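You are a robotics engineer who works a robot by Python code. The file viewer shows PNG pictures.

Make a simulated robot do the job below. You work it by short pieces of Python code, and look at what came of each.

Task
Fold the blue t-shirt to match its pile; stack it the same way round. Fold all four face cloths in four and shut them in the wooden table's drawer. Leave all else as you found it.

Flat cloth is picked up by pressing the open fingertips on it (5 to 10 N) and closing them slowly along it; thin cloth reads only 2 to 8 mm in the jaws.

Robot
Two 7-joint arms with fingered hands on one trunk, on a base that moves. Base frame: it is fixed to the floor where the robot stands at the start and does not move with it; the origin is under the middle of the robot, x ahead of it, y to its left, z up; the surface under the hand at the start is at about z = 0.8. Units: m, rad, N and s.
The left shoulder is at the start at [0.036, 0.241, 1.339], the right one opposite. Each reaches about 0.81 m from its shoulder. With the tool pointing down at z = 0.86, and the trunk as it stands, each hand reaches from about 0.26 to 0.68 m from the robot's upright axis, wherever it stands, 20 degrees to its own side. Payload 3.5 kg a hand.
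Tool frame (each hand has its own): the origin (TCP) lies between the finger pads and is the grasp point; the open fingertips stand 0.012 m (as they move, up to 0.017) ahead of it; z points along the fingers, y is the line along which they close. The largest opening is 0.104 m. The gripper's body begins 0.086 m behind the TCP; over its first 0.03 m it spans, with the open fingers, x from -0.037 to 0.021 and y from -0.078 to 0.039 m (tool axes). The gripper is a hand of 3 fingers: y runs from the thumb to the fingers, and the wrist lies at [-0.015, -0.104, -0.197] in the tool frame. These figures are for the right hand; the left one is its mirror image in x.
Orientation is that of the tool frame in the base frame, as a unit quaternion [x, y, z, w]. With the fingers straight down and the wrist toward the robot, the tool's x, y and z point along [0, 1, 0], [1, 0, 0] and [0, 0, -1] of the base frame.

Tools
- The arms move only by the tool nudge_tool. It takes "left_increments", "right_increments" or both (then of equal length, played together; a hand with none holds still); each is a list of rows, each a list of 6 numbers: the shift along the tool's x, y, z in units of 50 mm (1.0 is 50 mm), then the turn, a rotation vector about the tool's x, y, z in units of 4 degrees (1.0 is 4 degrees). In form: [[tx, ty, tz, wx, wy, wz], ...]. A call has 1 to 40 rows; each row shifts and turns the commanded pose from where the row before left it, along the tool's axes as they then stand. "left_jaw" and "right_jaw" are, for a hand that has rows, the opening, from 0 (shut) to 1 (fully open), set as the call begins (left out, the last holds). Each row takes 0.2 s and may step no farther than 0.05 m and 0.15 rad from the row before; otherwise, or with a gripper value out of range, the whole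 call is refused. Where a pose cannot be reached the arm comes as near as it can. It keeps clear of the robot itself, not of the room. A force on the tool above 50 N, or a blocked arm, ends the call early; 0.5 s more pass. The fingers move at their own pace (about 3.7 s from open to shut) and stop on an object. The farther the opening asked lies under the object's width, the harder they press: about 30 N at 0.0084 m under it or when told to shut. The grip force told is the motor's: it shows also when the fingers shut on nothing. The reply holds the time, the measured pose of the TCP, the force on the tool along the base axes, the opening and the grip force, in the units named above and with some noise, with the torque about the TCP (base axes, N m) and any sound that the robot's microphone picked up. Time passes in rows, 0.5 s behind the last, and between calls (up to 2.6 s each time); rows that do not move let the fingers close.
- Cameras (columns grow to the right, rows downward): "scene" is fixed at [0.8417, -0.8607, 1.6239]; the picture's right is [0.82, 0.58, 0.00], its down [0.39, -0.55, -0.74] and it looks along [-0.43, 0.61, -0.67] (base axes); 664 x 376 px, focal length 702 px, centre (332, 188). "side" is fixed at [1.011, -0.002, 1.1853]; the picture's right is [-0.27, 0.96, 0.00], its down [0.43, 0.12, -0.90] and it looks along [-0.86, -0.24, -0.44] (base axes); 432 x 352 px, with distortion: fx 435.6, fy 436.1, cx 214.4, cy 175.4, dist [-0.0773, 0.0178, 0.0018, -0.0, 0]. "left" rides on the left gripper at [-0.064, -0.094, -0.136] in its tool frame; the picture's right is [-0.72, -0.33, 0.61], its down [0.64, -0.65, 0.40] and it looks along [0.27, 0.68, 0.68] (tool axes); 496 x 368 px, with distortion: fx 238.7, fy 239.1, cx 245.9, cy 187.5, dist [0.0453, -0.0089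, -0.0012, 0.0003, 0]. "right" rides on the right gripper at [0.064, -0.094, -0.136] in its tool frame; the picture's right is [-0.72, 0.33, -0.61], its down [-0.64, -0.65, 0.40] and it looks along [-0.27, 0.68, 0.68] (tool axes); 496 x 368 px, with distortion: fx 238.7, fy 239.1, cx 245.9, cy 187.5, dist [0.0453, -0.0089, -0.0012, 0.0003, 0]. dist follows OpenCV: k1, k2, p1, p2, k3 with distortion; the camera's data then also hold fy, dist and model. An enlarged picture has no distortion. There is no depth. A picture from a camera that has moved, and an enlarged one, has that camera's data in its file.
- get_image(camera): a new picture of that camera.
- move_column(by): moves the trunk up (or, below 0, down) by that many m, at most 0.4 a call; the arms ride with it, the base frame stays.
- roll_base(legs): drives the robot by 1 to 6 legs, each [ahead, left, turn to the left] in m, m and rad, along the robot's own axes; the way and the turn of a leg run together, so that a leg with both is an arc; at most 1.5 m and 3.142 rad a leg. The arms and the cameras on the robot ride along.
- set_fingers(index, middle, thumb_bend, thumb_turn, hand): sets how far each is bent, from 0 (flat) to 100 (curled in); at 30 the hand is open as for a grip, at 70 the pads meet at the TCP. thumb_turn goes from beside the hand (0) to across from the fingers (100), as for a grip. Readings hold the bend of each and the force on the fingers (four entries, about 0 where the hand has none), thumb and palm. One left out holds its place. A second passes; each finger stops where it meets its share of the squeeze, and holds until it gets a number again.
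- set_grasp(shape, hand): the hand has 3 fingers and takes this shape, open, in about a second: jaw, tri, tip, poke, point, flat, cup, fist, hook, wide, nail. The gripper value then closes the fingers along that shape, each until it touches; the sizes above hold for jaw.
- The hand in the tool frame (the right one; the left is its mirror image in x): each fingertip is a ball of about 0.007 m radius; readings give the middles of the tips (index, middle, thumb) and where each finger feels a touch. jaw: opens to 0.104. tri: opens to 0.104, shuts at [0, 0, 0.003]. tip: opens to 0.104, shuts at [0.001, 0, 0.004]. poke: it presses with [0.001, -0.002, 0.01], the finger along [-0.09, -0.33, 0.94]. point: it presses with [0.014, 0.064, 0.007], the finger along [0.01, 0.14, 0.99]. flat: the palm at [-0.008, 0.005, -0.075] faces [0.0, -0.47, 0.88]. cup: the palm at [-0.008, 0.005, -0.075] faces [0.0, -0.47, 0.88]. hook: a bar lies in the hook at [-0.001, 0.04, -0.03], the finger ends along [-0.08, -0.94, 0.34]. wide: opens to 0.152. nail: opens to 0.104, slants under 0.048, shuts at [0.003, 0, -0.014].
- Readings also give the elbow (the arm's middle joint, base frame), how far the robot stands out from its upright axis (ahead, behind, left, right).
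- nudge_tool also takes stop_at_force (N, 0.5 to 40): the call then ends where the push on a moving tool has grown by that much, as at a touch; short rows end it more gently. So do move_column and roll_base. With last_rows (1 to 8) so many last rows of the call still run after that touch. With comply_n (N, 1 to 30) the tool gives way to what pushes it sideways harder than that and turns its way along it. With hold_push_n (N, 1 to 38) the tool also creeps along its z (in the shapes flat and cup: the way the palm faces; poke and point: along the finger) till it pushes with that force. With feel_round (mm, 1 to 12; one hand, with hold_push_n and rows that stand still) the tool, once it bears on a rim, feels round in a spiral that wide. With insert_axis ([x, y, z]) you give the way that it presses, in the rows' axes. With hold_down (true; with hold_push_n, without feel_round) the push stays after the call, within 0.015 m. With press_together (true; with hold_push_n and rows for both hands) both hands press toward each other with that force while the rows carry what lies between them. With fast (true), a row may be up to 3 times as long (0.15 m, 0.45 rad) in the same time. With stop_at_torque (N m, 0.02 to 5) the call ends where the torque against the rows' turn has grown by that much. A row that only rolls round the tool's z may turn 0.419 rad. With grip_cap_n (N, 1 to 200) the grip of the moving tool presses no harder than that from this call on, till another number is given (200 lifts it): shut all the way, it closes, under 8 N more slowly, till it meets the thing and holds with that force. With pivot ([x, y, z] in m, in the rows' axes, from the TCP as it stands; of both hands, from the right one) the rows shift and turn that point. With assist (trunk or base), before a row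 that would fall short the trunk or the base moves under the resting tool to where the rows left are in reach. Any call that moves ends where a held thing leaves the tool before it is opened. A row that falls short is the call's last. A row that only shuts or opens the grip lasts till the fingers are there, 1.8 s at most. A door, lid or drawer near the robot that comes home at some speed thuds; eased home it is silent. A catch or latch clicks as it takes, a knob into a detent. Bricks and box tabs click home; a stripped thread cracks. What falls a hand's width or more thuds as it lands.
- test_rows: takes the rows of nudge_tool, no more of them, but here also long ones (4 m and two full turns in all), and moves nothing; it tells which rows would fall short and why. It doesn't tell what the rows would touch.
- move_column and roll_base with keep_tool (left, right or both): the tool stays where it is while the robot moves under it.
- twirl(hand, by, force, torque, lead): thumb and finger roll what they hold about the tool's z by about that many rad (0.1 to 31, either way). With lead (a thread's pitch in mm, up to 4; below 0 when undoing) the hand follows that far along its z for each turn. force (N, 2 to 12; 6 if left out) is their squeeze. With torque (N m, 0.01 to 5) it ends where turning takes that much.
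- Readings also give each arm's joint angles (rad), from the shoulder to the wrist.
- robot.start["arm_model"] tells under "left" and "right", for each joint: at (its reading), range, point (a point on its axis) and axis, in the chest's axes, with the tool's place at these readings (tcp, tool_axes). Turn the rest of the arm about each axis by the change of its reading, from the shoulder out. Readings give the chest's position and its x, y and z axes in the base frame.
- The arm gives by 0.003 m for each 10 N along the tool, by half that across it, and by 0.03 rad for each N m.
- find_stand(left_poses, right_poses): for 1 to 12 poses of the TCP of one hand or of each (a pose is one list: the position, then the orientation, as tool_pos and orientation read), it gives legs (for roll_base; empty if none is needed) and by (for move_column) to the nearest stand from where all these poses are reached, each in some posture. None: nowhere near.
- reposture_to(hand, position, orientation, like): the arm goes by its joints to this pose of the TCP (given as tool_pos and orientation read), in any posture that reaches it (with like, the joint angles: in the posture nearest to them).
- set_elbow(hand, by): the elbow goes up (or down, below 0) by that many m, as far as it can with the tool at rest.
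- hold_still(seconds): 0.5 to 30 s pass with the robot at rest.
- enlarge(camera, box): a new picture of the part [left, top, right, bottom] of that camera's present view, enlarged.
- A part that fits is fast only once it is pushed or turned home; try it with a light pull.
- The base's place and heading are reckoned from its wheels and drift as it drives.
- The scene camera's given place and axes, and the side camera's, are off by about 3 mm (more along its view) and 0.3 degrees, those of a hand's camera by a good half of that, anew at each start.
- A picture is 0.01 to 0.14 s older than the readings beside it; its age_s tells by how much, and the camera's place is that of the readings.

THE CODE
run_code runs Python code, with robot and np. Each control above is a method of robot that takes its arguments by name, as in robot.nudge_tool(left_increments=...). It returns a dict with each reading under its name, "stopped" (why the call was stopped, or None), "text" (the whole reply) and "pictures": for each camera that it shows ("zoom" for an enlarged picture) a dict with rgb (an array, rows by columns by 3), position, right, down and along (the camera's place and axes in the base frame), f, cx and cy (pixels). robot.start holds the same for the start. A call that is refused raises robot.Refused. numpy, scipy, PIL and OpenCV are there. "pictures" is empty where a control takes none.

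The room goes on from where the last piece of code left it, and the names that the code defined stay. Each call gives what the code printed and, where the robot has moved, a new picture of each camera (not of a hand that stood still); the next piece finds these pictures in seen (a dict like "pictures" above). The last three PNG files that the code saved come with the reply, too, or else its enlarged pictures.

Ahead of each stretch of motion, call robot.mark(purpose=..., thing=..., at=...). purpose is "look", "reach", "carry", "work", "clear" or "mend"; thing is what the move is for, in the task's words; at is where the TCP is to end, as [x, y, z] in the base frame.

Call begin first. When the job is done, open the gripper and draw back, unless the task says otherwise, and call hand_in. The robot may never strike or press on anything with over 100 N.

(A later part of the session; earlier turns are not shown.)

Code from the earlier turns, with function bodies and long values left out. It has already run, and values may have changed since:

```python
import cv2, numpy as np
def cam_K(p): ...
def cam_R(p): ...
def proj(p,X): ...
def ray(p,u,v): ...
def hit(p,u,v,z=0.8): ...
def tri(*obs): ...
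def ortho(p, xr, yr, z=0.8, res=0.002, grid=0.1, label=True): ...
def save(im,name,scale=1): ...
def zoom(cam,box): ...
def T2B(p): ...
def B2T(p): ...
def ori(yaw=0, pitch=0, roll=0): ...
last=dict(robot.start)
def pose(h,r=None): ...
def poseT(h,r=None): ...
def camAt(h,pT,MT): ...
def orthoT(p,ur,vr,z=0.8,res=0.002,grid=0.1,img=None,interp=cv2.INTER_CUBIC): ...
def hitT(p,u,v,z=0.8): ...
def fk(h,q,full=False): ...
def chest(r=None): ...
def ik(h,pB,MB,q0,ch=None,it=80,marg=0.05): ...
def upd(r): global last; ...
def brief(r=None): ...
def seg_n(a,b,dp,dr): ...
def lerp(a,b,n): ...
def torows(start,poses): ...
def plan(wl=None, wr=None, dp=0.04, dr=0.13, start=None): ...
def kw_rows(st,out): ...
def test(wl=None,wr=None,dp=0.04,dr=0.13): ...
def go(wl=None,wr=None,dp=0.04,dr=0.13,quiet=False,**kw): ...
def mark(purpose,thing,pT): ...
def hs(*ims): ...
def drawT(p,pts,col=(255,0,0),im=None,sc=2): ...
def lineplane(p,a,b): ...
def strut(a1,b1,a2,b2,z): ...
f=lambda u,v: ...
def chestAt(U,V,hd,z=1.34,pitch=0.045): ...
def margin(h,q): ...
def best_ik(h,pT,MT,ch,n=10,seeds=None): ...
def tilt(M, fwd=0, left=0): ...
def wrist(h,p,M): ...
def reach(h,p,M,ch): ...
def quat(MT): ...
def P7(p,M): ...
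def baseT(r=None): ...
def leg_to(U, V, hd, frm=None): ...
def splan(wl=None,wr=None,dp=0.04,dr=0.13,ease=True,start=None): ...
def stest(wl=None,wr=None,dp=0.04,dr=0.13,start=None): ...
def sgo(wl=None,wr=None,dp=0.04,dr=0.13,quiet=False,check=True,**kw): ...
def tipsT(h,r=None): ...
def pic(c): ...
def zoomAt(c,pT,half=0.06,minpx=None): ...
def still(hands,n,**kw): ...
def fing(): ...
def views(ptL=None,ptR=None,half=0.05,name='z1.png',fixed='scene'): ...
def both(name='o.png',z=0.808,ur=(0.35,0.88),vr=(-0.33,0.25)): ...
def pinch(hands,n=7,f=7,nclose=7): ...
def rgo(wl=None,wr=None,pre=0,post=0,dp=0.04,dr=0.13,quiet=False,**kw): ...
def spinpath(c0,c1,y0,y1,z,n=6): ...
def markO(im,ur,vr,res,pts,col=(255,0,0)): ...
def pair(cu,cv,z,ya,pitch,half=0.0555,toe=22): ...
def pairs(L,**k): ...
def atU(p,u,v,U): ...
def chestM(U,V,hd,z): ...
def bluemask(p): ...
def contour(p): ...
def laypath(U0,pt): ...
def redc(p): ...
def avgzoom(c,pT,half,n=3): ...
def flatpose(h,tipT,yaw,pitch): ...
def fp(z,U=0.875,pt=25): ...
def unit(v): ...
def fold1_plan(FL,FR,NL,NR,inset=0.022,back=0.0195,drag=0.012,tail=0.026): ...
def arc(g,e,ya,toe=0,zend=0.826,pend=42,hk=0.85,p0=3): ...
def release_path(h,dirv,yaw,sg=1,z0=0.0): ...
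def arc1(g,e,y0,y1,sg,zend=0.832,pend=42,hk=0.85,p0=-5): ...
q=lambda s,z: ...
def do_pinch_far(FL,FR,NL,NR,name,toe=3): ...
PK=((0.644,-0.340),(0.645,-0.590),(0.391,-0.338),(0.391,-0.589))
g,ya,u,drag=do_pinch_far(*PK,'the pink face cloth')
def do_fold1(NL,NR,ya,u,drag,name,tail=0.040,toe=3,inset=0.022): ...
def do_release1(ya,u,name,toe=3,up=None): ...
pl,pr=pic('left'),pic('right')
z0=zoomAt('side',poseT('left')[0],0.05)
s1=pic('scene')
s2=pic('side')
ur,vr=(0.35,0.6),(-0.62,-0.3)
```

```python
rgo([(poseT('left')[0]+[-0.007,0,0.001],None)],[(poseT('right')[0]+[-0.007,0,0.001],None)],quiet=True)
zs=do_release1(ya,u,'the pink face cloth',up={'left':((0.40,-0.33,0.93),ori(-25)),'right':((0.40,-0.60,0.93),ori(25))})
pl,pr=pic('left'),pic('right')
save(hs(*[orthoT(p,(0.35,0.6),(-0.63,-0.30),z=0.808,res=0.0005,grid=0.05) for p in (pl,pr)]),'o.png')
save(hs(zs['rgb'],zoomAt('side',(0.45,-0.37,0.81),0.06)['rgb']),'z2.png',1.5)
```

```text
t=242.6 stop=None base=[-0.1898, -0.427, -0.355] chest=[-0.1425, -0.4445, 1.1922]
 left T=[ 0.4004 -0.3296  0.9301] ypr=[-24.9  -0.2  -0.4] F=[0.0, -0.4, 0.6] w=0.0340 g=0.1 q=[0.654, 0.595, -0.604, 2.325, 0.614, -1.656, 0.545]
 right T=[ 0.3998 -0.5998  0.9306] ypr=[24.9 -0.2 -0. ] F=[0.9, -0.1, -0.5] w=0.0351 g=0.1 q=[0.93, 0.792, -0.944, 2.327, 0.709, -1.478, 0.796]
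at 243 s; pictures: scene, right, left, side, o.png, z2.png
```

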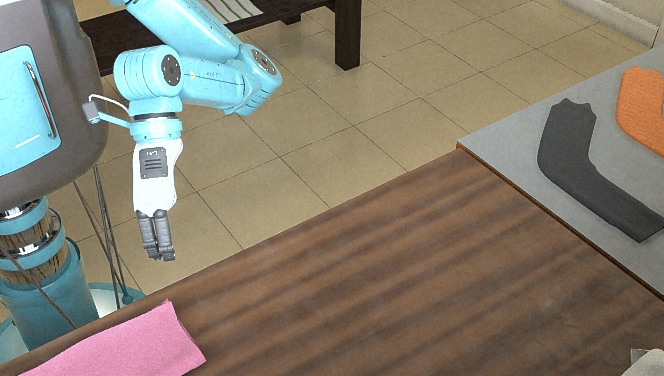

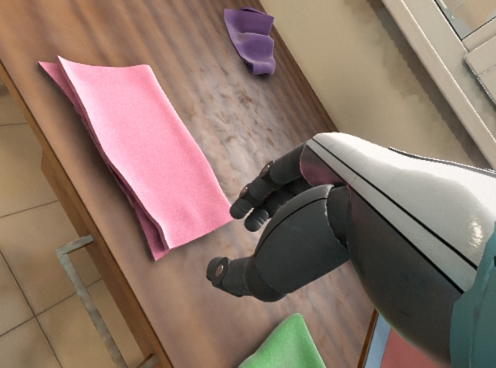

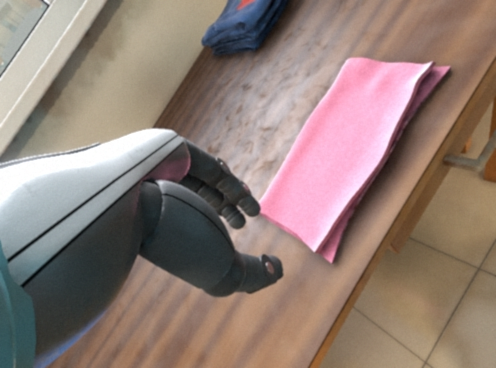

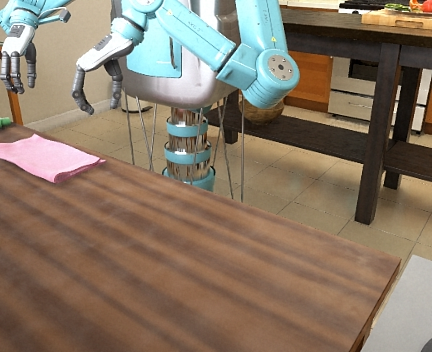

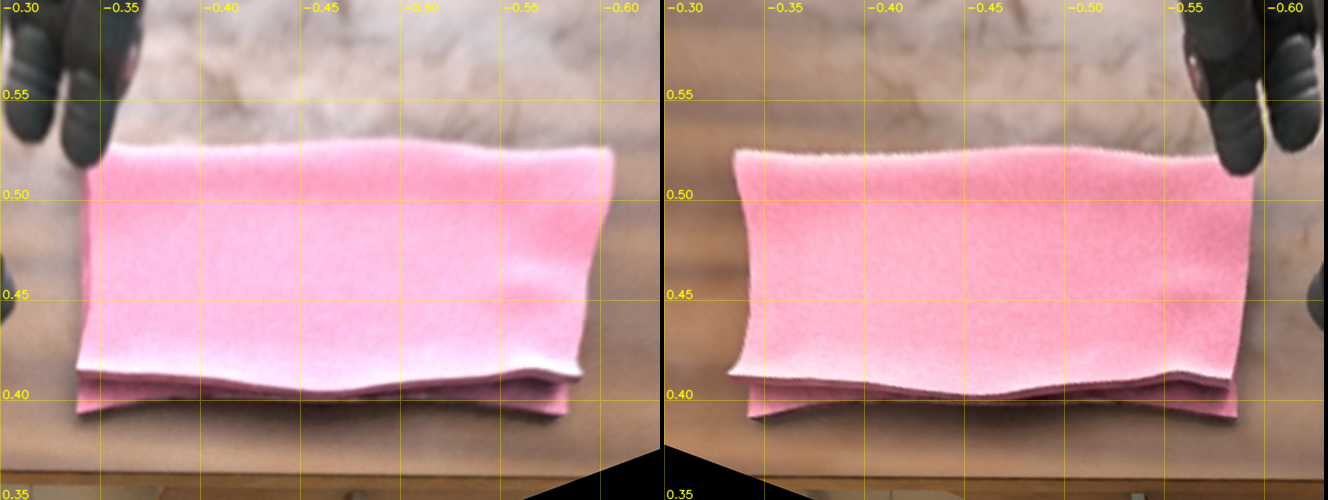

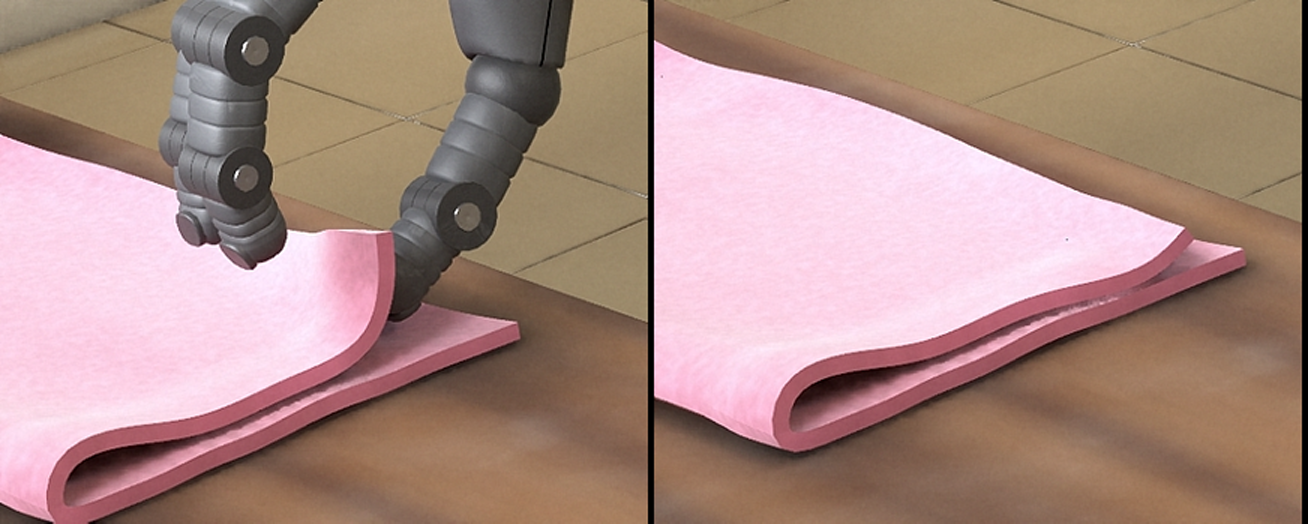

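```python
def do_pinch2(h,E,yaw,name,other=None,via=None):
    # E: point on the edge, yaw: outward normal (fingers outside, thumb on the cloth)
    o=np.array([np.cos(np.radians(yaw)),np.sin(np.radians(yaw))]); G=np.array(E)-0.016*o
    mark('reach','the end of '+name,(*G,0.815))
    Wh=[via,((*G,0.85),ori(yaw,-5)),((*G,0.82),ori(yaw,-5))]
    k={h+'_jaw':0.27}
    rgo(*((Wh,other) if h=='left' else (other,Wh)),dp=0.03,**k)
    mark('work','pinch '+name,(*G,0.814))
    still((h,),7,hold_push_n=7); t0=tipsT(h)
    still((h,),7,hold_push_n=7,**{h+'_jaw':0.0}); brief()
    d=float((tipsT(h)[2]-t0[2])[:2]@o); print('drag',d,'bend',last[h+'_bend']); return d
def one(h,W,**k): return rgo(*((W,None) if h=='left' else (None,W)),**k)
def do_fold2(h,E2,y0,y1,drag,name,tail=0.040):
    o=np.array([np.cos(np.radians(y1)),np.sin(np.radians(y1))]); T=np.array(E2)+(drag+tail)*o
    F=arc1(poseT(h)[0][:2],T,y0,y1,1,zend=0.833)
    mark('work','fold '+name+' in four',(*T,0.833)); one(h,F,dp=0.02,dr=0.1)
def do_release2(h,y1,name,up):
    o=np.array([np.cos(np.radians(y1)),np.sin(np.radians(y1))]); p=poseT(h)[0]; q=lambda s,z:(p[0]-o[0]*s,p[1]-o[1]*s,z)
    mark('clear',name,up[0])
    one(h,[(q(0.002,0.845),ori(y1,36))],pre=1,post=2,dp=0.003,dr=0.04,quiet=True,**{h+'_jaw':0.38})
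    one(h,[(q(0.025,0.85),ori(y1,22)),(q(0.055,0.855),ori(y1,10)),up],dp=0.02,dr=0.11)
d2=do_pinch2('left',(0.455,-0.590),-94,'the pink face cloth',other=[((0.42,-0.70,0.95),ori(28)),((0.42,-0.76,0.96),ori(30)),((0.42,-0.77,0.96),ori(30))],via=((0.44,-0.48,0.90),ori(-65,-3)))
save(hs(zoomAt('left',poseT('left')[0],0.06)['rgb'],zoomAt('right',poseT('left')[0],0.07)['rgb']),'z1.png',1.4)
```

```text
t=245.2 stop=None base=[-0.1898, -0.427, -0.355] chest=[-0.1426, -0.4444, 1.1928]
 left T=[ 0.4562 -0.5737  0.818 ] ypr=[-94.    5.2   0.1] F=[0.4, 0.0, 1.8] w=0.0273 g=0.1 q=[1.15, -0.073, -1.189, 0.991, 1.255, -1.157, -0.768]
 right T=[ 0.4207 -0.7701  0.96  ] ypr=[29.8  0.  -0.2] F=[0.6, 0.0, -0.5] w=0.0351 g=0.1 q=[0.824, 1.344, -0.709, 2.15, 1.278, -1.026, 0.232]
t=249.9 stop=None base=[-0.1898, -0.427, -0.355] chest=[-0.1429, -0.4444, 1.1928]
 left T=[ 0.4567 -0.5738  0.8148] ypr=[-93.9   5.2   0.1] F=[-0.3, -0.3, 6.2] w=0.0000 g=30.3 q=[1.145, -0.077, -1.189, 0.983, 1.253, -1.15, -0.773]
 right T=[ 0.4203 -0.7702  0.9601] ypr=[30.3  0.  -0.2] F=[1.0, 0.0, -0.5] w=0.0351 g=0.0 q=[0.826, 1.344, -0.709, 2.149, 1.286, -1.025, 0.218]
drag 0.004926300781689082 bend [71.0, 71.0, 64.0, 100.0]
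at 250 s; pictures: scene, right, left, side, z1.png
```

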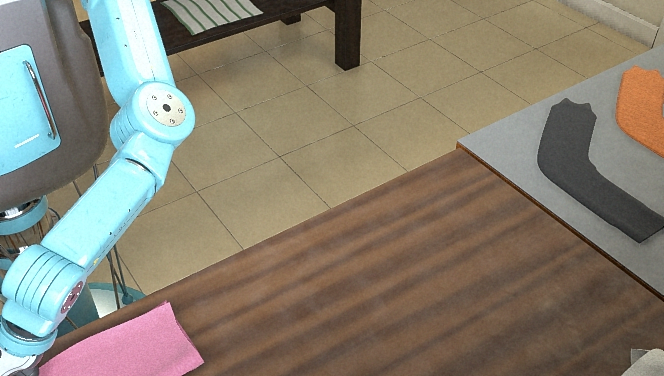

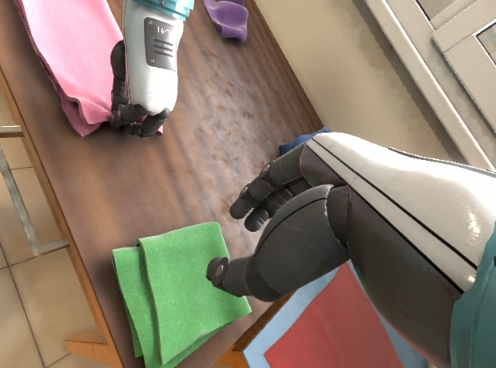

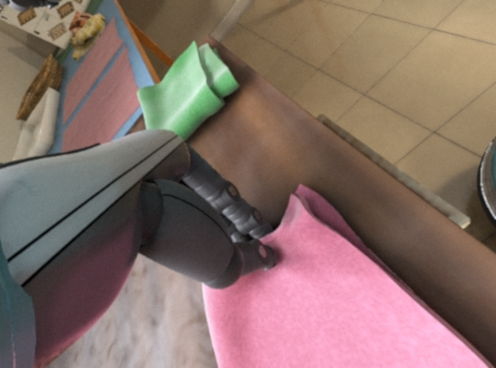

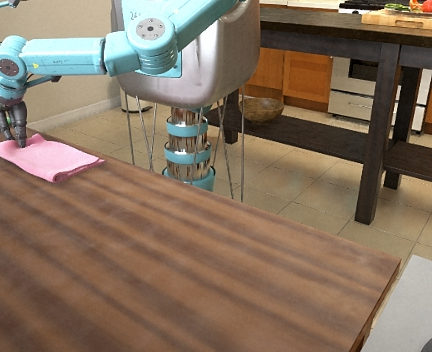

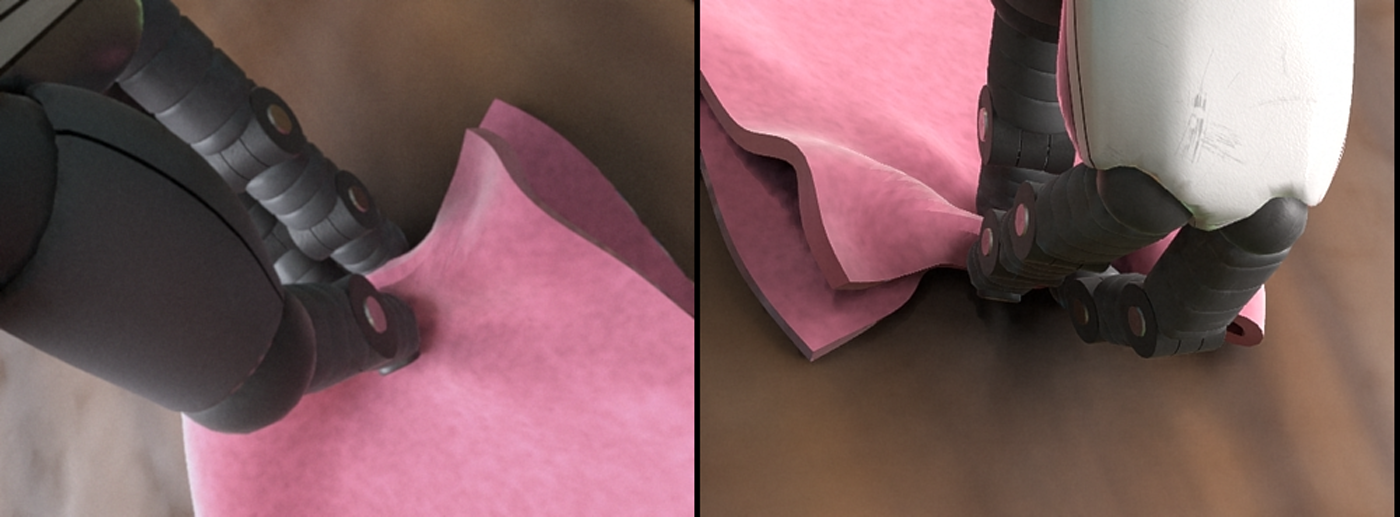

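```python
o=np.array([0,-1.]); T=np.array((0.455,-0.342))+(d2+0.038)*o
F=arc1(poseT('left')[0][:2],T,-94,-90,1,zend=0.833)
mark('work','fold the pink face cloth in four',(*T,0.833)); one('left',F[:3],dp=0.02,dr=0.1)
save(hs(zoomAt('right',poseT('left')[0]-[0,0,0.04],0.09)['rgb'],zoomAt('side',poseT('left')[0]-[0,-0.03,0.04],0.1)['rgb']),'z1.png',1.4)
both(z=0.806,ur=(0.35,0.6),vr=(-0.6,-0.28))
```

```text
t=251.9 stop=None base=[-0.1898, -0.427, -0.355] chest=[-0.1426, -0.4445, 1.1932]
 left T=[ 0.4561 -0.4793  0.9055] ypr=[-92.1 -13.7  -0.2] F=[-0.6, -0.1, -0.8] w=0.0000 g=30.4 q=[1.063, 0.375, -0.981, 1.487, 1.555, -1.14, -0.819]
 right T=[ 0.4206 -0.7703  0.9599] ypr=[30.3  0.  -0.2] F=[0.8, 0.3, -0.4] w=0.0351 g=0.0 q=[0.824, 1.344, -0.709, 2.147, 1.285, -1.025, 0.218]
at 252 s; pictures: scene, left, side, z1.png, o.png
```

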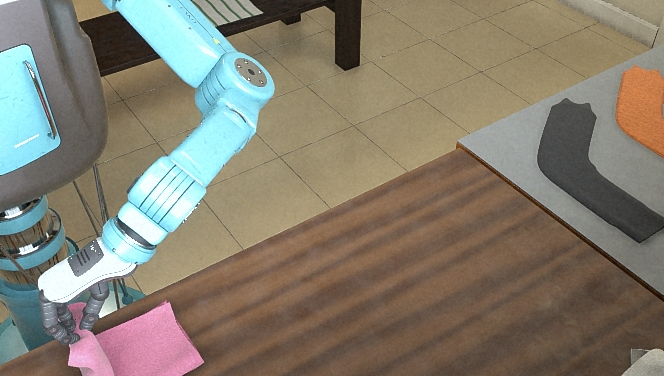

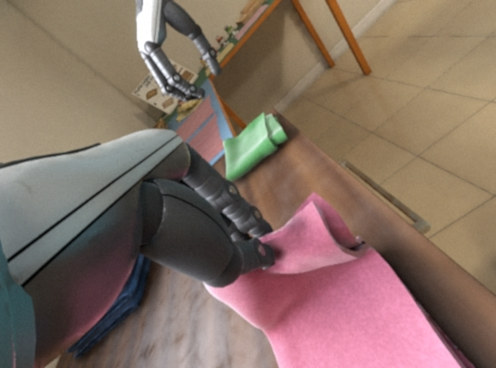

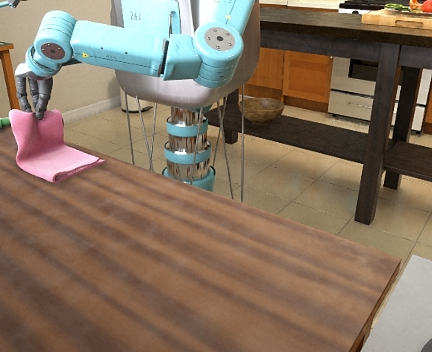

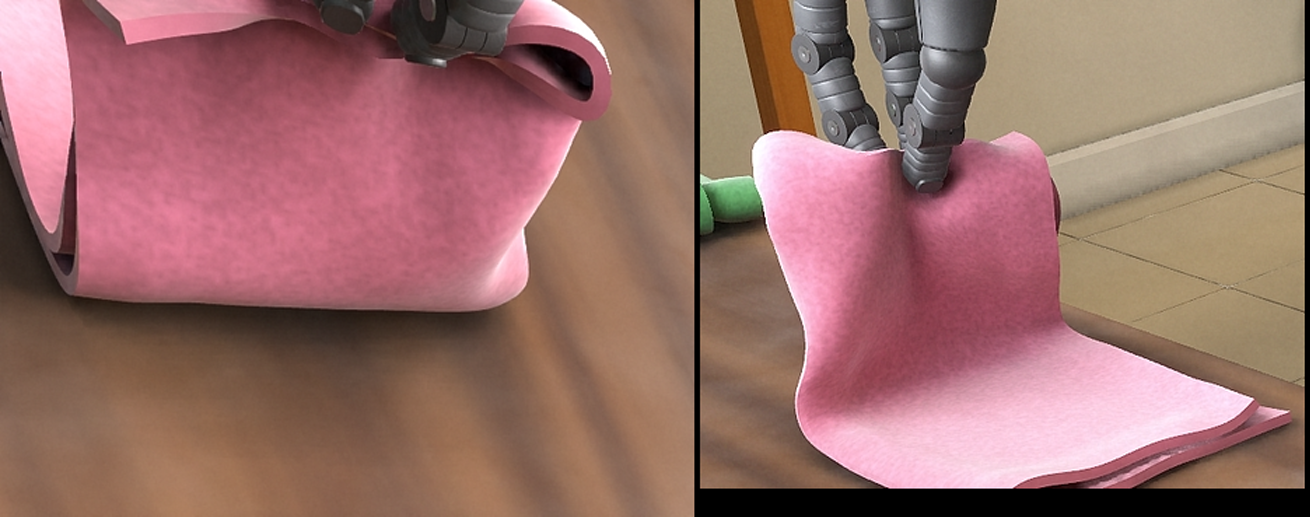

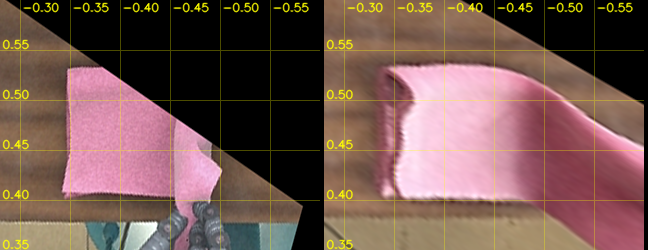

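```python
one('left',F[3:],dp=0.018,dr=0.1)
z1=zoomAt('side',(0.46,-0.40,0.82),0.07)
do_release2('left',-90,'the pink face cloth',((0.45,-0.30,0.94),ori(-60)))
z2=zoomAt('side',(0.46,-0.40,0.82),0.07); z3=zoomAt('left',(0.46,-0.40,0.82),0.08)
save(hs(z1['rgb'],z2['rgb'],z3['rgb']),'z1.png',1.2)
save(orthoT(pic('left'),(0.35,0.58),(-0.53,-0.28),z=0.815,res=0.0005,grid=0.05),'o.png')
```

```text
t=254.0 stop=None base=[-0.1898, -0.427, -0.355] chest=[-0.1427, -0.4445, 1.1933]
 left T=[ 0.4542 -0.3857  0.8358] ypr=[-90.2 -42.3   0.5] F=[-2.5, 0.8, -0.6] w=0.0000 g=30.4 q=[0.679, 0.456, -0.611, 1.173, 2.063, -1.244, -1.628]
 right T=[ 0.4205 -0.7703  0.96  ] ypr=[30.3  0.  -0.2] F=[0.6, 0.1, -0.4] w=0.0351 g=0.2 q=[0.824, 1.344, -0.709, 2.149, 1.285, -1.025, 0.218]
t=258.8 stop=None base=[-0.1898, -0.427, -0.355] chest=[-0.1424, -0.4446, 1.1927]
 left T=[ 0.4505 -0.3001  0.9403] ypr=[-59.9   0.1   0.1] F=[0.1, 0.5, 0.3] w=0.0379 g=0.0 q=[1.007, 0.845, -0.836, 1.937, 1.311, -1.237, -0.18]
 right T=[ 0.4207 -0.7704  0.9599] ypr=[30.3  0.  -0.2] F=[0.4, 0.0, -0.6] w=0.0351 g=0.2 q=[0.826, 1.344, -0.709, 2.149, 1.286, -1.026, 0.218]
at 259 s; pictures: scene, left, side, z1.png, o.png
```

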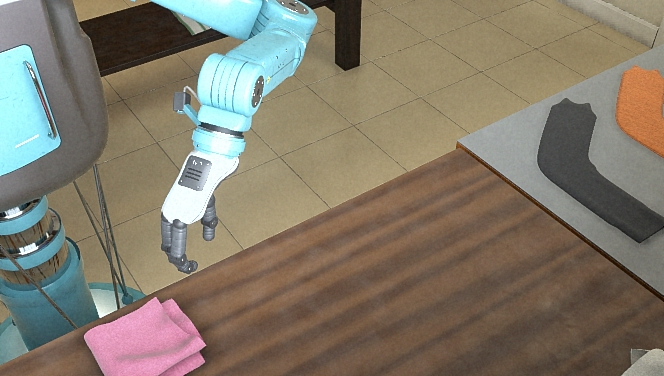

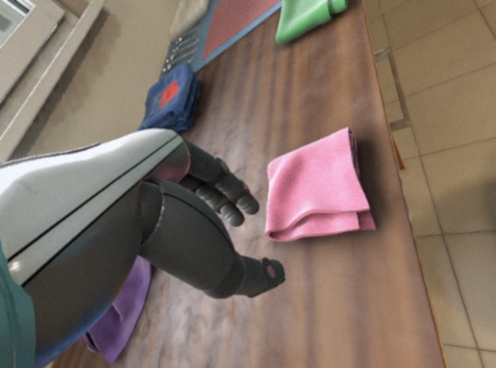

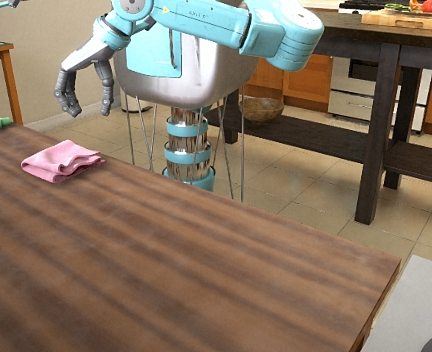

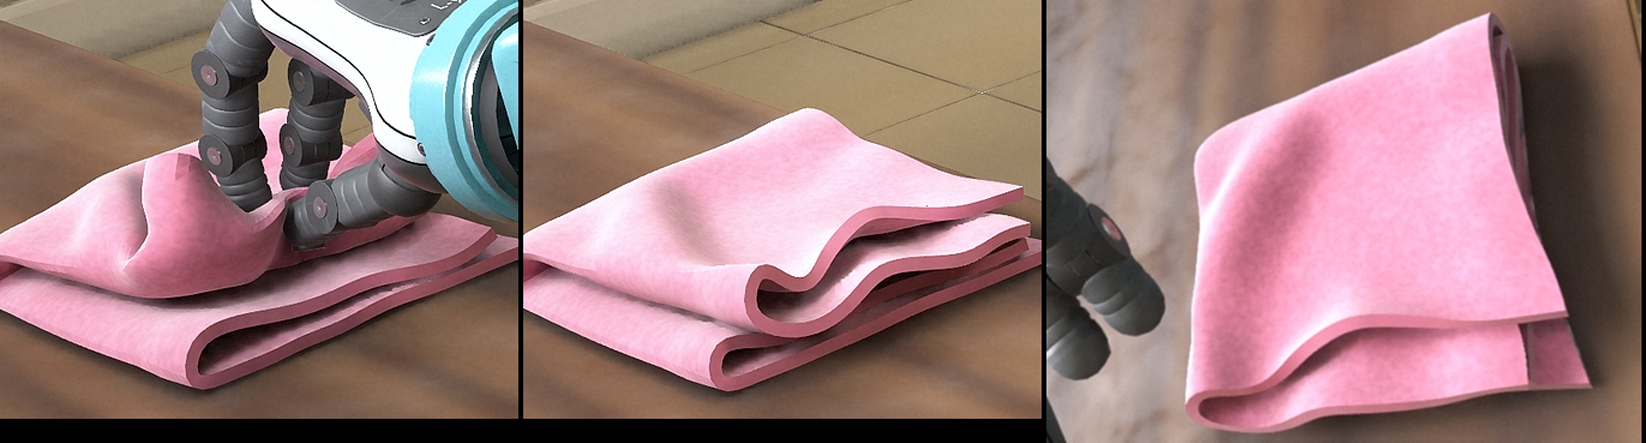

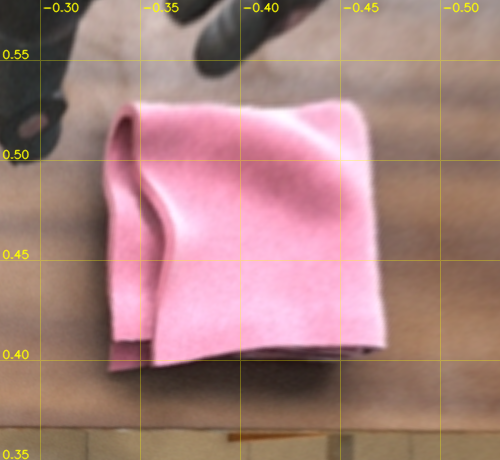

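```python
mark('reach','the crumpled purple face cloth',(0.80,-0.2,0.97))
r=upd(robot.roll_base(legs=[leg_to(0.16,-0.17,0)])); brief(); print(baseT())
rgo([((0.80,-0.10,0.98),ori(-25))],[((0.80,-0.42,0.98),ori(25))],dp=0.035,left_jaw=0.3,right_jaw=0.3)
PC=(0.90,-0.265,0.815)
za=avgzoom('left',PC,0.11); zb=avgzoom('right',PC,0.11)
save(hs(za['rgb'],zb['rgb']),'z1.png',1.7)
save(hs(*[orthoT(p,(0.76,1.04),(-0.42,-0.12),z=0.81,res=0.0005,grid=0.05) for p in (za,zb)]),'o.png')
```

```text
t=261.4 stop=None base=[0.0939, -0.2176, -0.349] chest=[0.1386, -0.2338, 1.1926]
 left T=[ 0.6412 -0.0046  0.9399] ypr=[-59.8   0.1   0.1] F=[0.2, -0.3, 0.4] w=0.0379 g=0.0 q=[1.007, 0.843, -0.836, 1.937, 1.312, -1.237, -0.182]
 right T=[ 0.613  -0.4745  0.9599] ypr=[30.5  0.  -0.2] F=[0.6, -0.1, -0.2] w=0.0351 g=0.0 q=[0.826, 1.344, -0.709, 2.149, 1.286, -1.025, 0.218]
(np.float64(0.16296129981352322), np.float64(-0.17207726393421935), np.float64(0.10377294993427352))
t=263.0 stop=None base=[0.0942, -0.2173, -0.349] chest=[0.1386, -0.2337, 1.1927]
 left T=[ 0.8    -0.1002  0.9801] ypr=[-25.    0.3   0.1] F=[0.4, 0.5, -0.1] w=0.0316 g=0.2 q=[1.326, 0.284, -0.948, 1.307, 0.824, -1.325, 0.358]
 right T=[ 0.8    -0.4193  0.9806] ypr=[25.   0.2  0.1] F=[0.4, 0.2, -0.4] w=0.0311 g=0.0 q=[1.255, 0.66, -0.822, 1.365, 1.072, -1.274, 0.052]
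at 263 s; pictures: scene, right, left, side, z1.png, o.png
```

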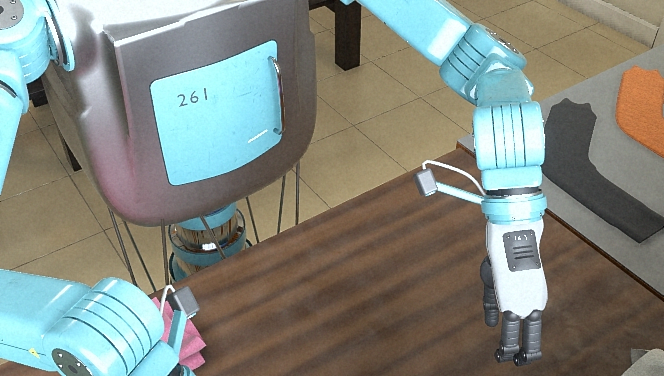

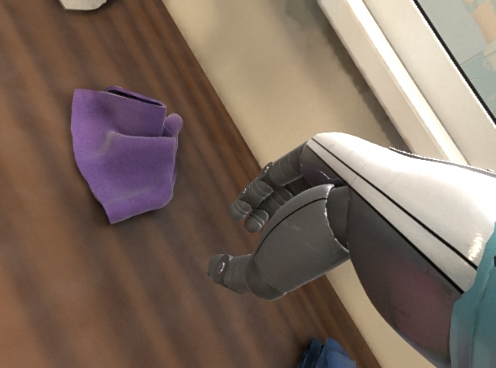

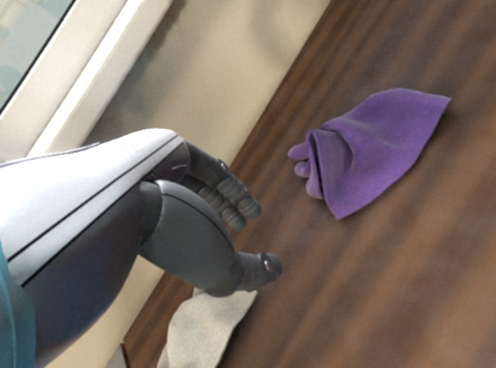

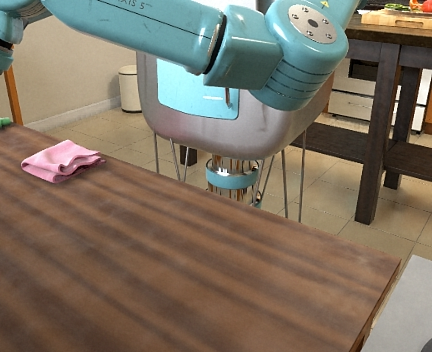

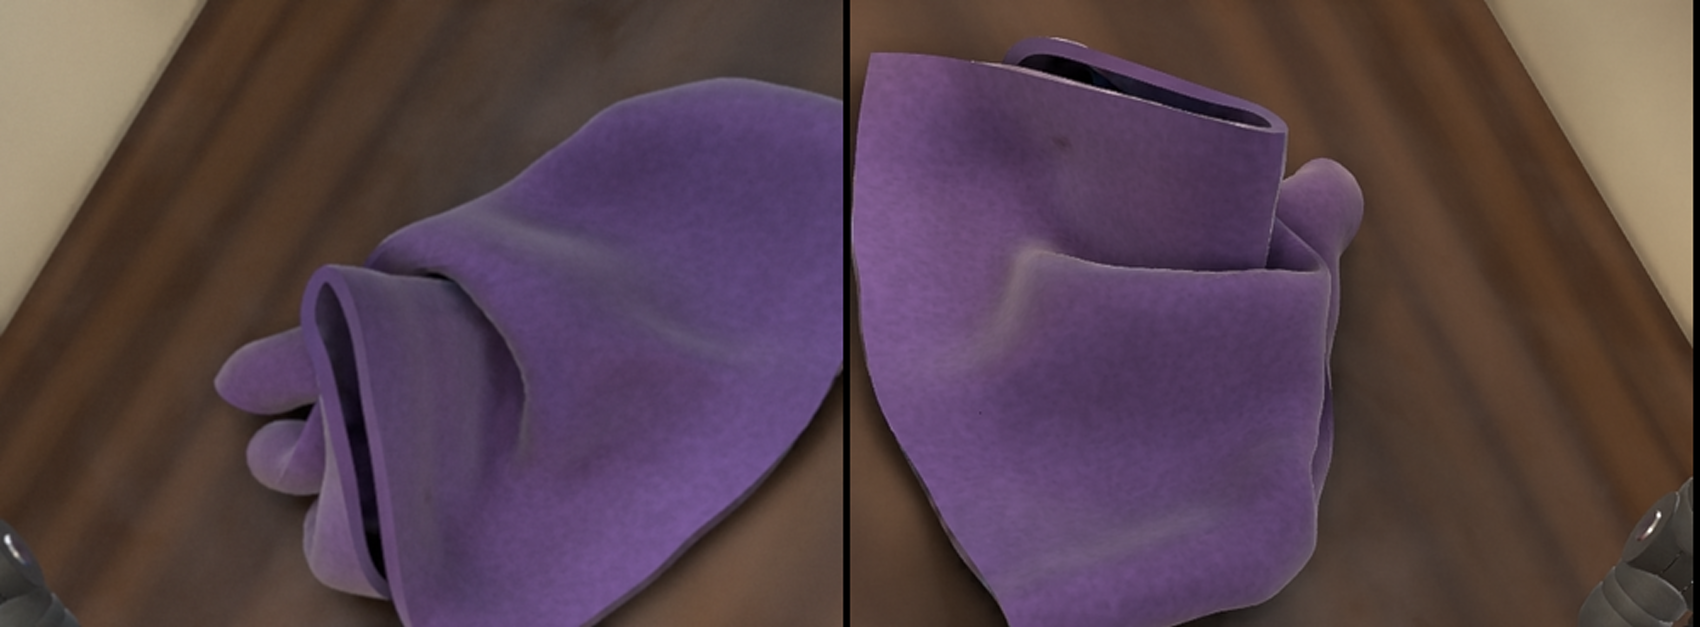

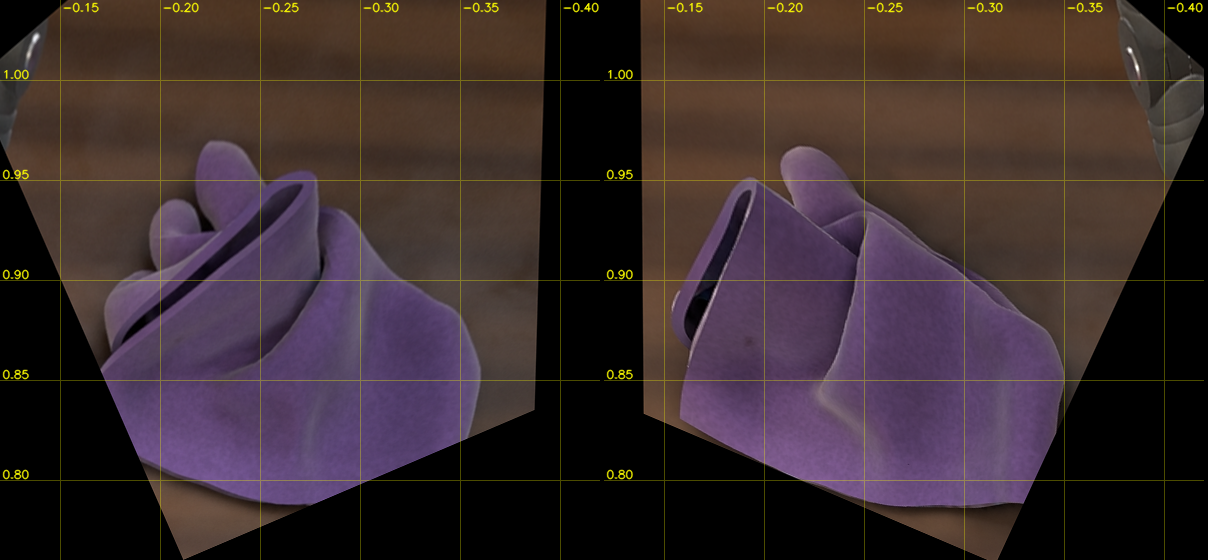

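```python
a=zoomAt('left',(0.83,-0.165,0.81),0.04); b=zoomAt('right',(0.79,-0.35,0.81),0.04); c=zoomAt('left',(0.79,-0.35,0.81),0.04); d=zoomAt('right',(0.83,-0.165,0.81),0.04)
save(np.vstack([hs(a['rgb'],d['rgb']),hs(c['rgb'],b['rgb'])]),'z1.png',1.3)
pl,pr=pic('left'),pic('right')
print(B2T(tri((pl,337,220),(pr,75,89))[0]),B2T(tri((pl,451,98),(pr,111,224))[0]))
```

```text
[ 0.83301572 -0.15687769  0.80825351] [ 0.78736481 -0.34406317  0.81281482]
at 263 s; pictures: z1.png
```

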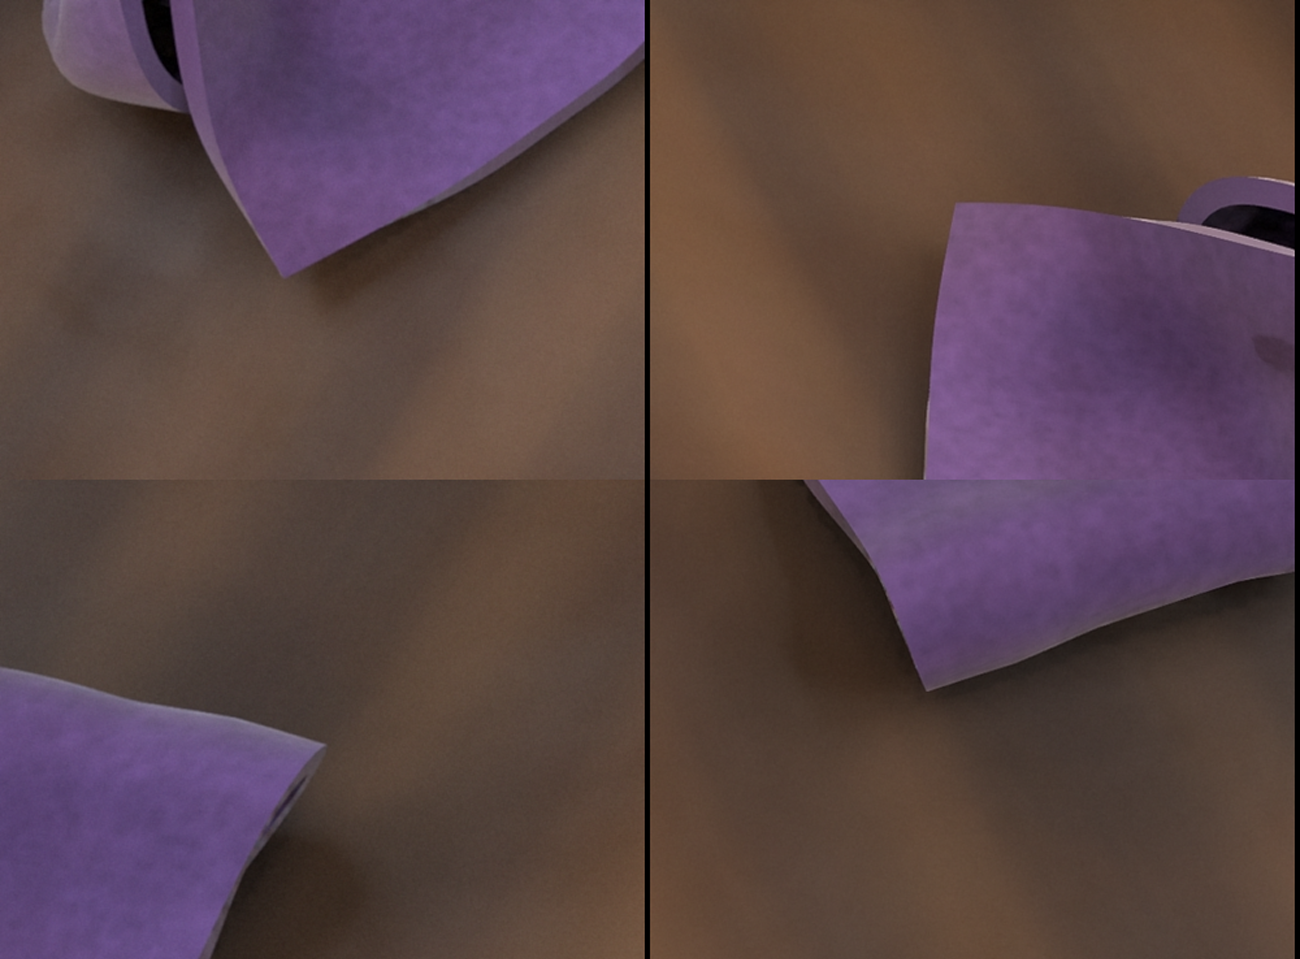

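```python
print('lower loop bottom',hitT(a,185/1.3,112/1.3,0.801).round(3),hitT(a,100/1.3,98/1.3,0.803).round(3))
print('loop (stereo)',B2T(tri((za,368/1.7,560/1.7),(zb,(1022-850)/1.7,50/1.7))[0]).round(3))
print('top bend',B2T(tri((za,328/1.7,268/1.7),(zb,(1285-850)/1.7,128/1.7))[0]).round(3))
for (u1,v1) in [(283,277),(425,207),(640,50)]: print('edge',hitT(a,u1/1.3,v1/1.3,0.807).round(3))
for (u1,v1) in [(955-650,203),(930-650,380),(925-650,470),(1130-650,218)]: print('edge r',hitT(d,u1/1.3,v1/1.3,0.807).round(3))
ur,vr=(0.77,0.92),(-0.26,-0.12)
save(hs(orthoT(a,ur,vr,z=0.806,res=0.0003,grid=0.02),orthoT(d,ur,vr,z=0.806,res=0.0003,grid=0.02)),'o.png')
```

```text
lower loop bottom [ 0.869 -0.177  0.801] [ 0.885 -0.173  0.803]
loop (stereo) [ 0.859 -0.178  0.836]
top bend [ 0.891 -0.241  0.879]
edge [ 0.834 -0.157  0.807]
edge [ 0.819 -0.177  0.807]
edge [ 0.802 -0.214  0.807]
edge r [ 0.832 -0.156  0.807]
edge r [ 0.814 -0.19   0.807]
edge r [ 0.806 -0.206  0.807]
edge r [ 0.859 -0.16   0.807]
at 263 s; pictures: o.png
```

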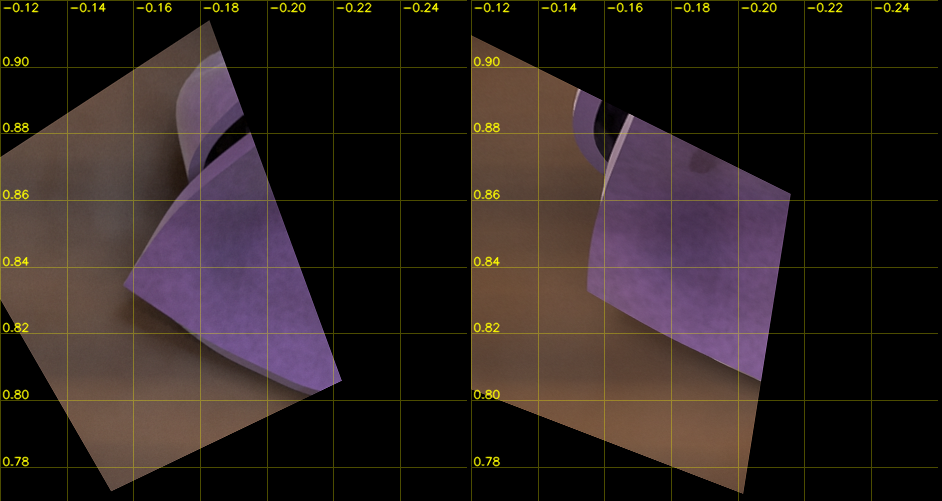

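```python
nn=unit((0.88,-0.47)); Ept=np.array([0.821,-0.175]); G=Ept+0.012*nn; yw=-28
mark('reach','the free corner of the purple face cloth',(*G,0.815))
WL=[((G[0]-0.015,G[1]+0.015,0.89),ori(yw,8)),((G[0]-0.004,G[1]+0.002,0.845),ori(yw,8)),((*G,0.819),ori(yw,8))]
WR=[((0.76,-0.42,0.97),ori(35)),((0.73,-0.42,0.96),ori(42)),((0.72,-0.42,0.96),ori(45))]
rgo(WL,WR,dp=0.025,left_jaw=0.19); fing()
mark('work','pinch the purple face cloth',(*G,0.812))
still(('left',),7,hold_push_n=6); z1=zoomAt('left',poseT('left')[0],0.05); z2=zoomAt('right',poseT('left')[0],0.05)
still(('left',),6,hold_push_n=6,left_jaw=0.0); brief(); fing()
z3=zoomAt('left',poseT('left')[0],0.05); z4=zoomAt('right',poseT('left')[0],0.05)
save(np.vstack([hs(z1['rgb'],z2['rgb']),hs(z3['rgb'],z4['rgb'])]),'z1.png',1.2)
```

```text
t=265.2 stop=None base=[0.0942, -0.2174, -0.349] chest=[0.1388, -0.2338, 1.1924]
 left T=[ 0.8318 -0.1813  0.8189] ypr=[-28.1  -8.3   0. ] F=[-0.1, -0.1, 0.3] w=0.0197 g=0.0 q=[1.134, 0.007, -1.03, 0.803, 0.628, -0.726, 0.255]
 right T=[ 0.7206 -0.4205  0.9588] ypr=[45.  -0.4 -0.2] F=[0.8, -0.1, -0.1] w=0.0311 g=0.1 q=[1.089, 0.866, -0.78, 1.649, 1.325, -1.23, -0.22]
   left bend [62.0, 62.0, 62.0, 100.0] ff [0.0, 0.0, 0.0, 0.0, 0.1, 0.1] tips [[0.8444, -0.1953, 0.8167], [0.8522, -0.1792, 0.8174], [0.816, -0.1742, 0.8136]]
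   right bend [58.0, 58.0, 58.0, 100.0] ff [0.1, 0.1, 0.0, 0.0, 0.0, 0.1] tips [[0.733, -0.3996, 0.9549], [0.7453, -0.4116, 0.9557], [0.7042, -0.4366, 0.9558]]
t=269.7 stop=None base=[0.0942, -0.2174, -0.349] chest=[0.1382, -0.2336, 1.1925]
 left T=[ 0.834  -0.183   0.8156] ypr=[-28.1  -8.6  -0.1] F=[-1.3, 0.4, 6.0] w=0.0000 g=30.2 q=[1.14, -0.012, -1.026, 0.757, 0.639, -0.7, 0.234]
 right T=[ 0.7199 -0.4203  0.9596] ypr=[45.  -0.4 -0.2] F=[0.8, 0.0, 0.0] w=0.0311 g=0.1 q=[1.089, 0.866, -0.78, 1.649, 1.325, -1.232, -0.216]
   left bend [70.0, 71.0, 70.0, 100.0] ff [0.1, 0.0, 0.0, 0.0, 0.0, 0.1] tips [[0.8338, -0.19, 0.8133], [0.8422, -0.1773, 0.8117], [0.8254, -0.1773, 0.8097]]
   right bend [58.0, 58.0, 58.0, 100.0] ff [0.0, 0.1, 0.0, 0.0, 0.0, 0.0] tips [[0.7323, -0.3994, 0.9557], [0.7446, -0.4115, 0.9565], [0.7035, -0.4364, 0.9566]]
at 270 s; pictures: scene, right, left, side, z1.png
```

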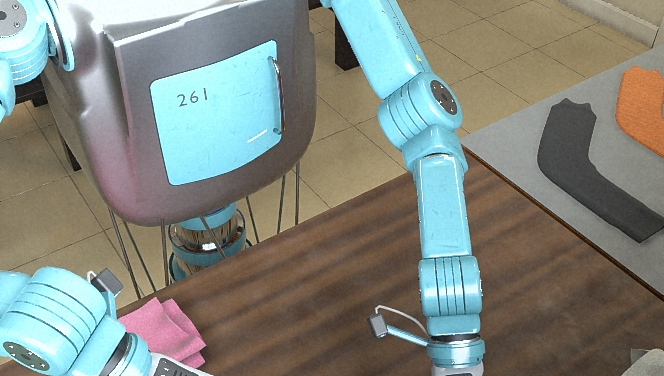

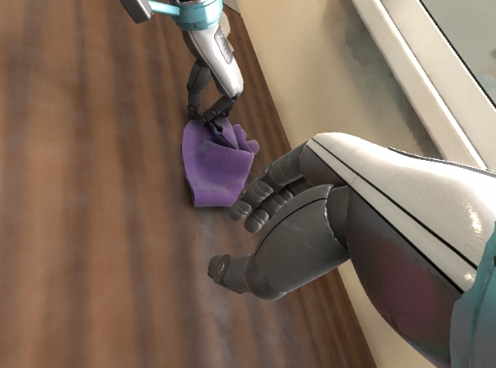

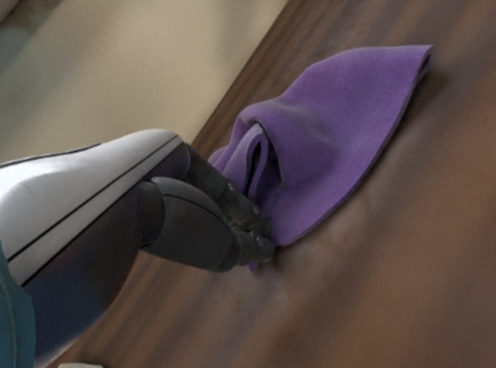

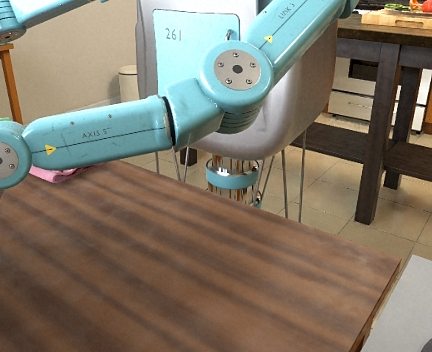

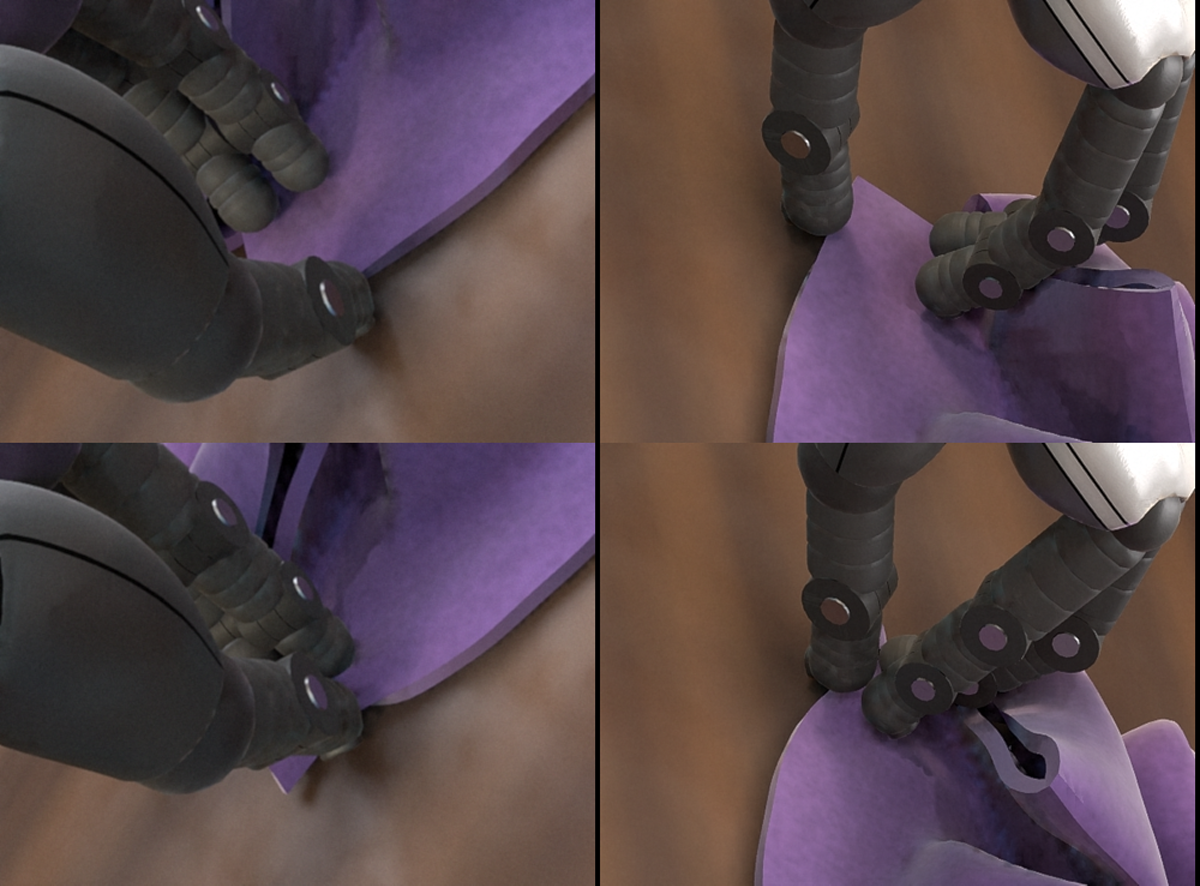

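```python
mark('carry','lift the purple face cloth by its corner',(0.80,-0.17,0.88))
one('left',[((0.828,-0.18,0.845),None),((0.815,-0.172,0.88),None)],dp=0.012); fing()
z3=zoomAt('left',poseT('left')[0],0.06); z4=zoomAt('right',poseT('left')[0],0.07)
save(hs(z3['rgb'],z4['rgb']),'z1.png',1.4)
```

```text
t=271.3 stop=None base=[0.0942, -0.2174, -0.349] chest=[0.1388, -0.2338, 1.1924]
 left T=[ 0.8142 -0.1709  0.8757] ypr=[-27.9  -8.4  -0. ] F=[-0.5, -0.3, -0.7] w=0.0000 g=30.4 q=[1.133, 0.131, -0.997, 1.134, 0.593, -0.948, 0.358]
 right T=[ 0.7203 -0.4204  0.9593] ypr=[45.  -0.4 -0.2] F=[0.5, 0.0, -0.1] w=0.0311 g=0.0 q=[1.089, 0.866, -0.78, 1.649, 1.325, -1.232, -0.216]
   left bend [70.0, 71.0, 70.0, 100.0] ff [0.0, 0.1, 0.0, 0.0, 0.0, 0.1] tips [[0.814, -0.1778, 0.8734], [0.8224, -0.1651, 0.8718], [0.8056, -0.1652, 0.8698]]
   right bend [58.0, 58.0, 58.0, 100.0] ff [0.1, 0.0, 0.1, 0.0, 0.0, 0.0] tips [[0.7327, -0.3995, 0.9554], [0.745, -0.4115, 0.9562], [0.7039, -0.4365, 0.9563]]
at 272 s; pictures: scene, left, side, z1.png
```

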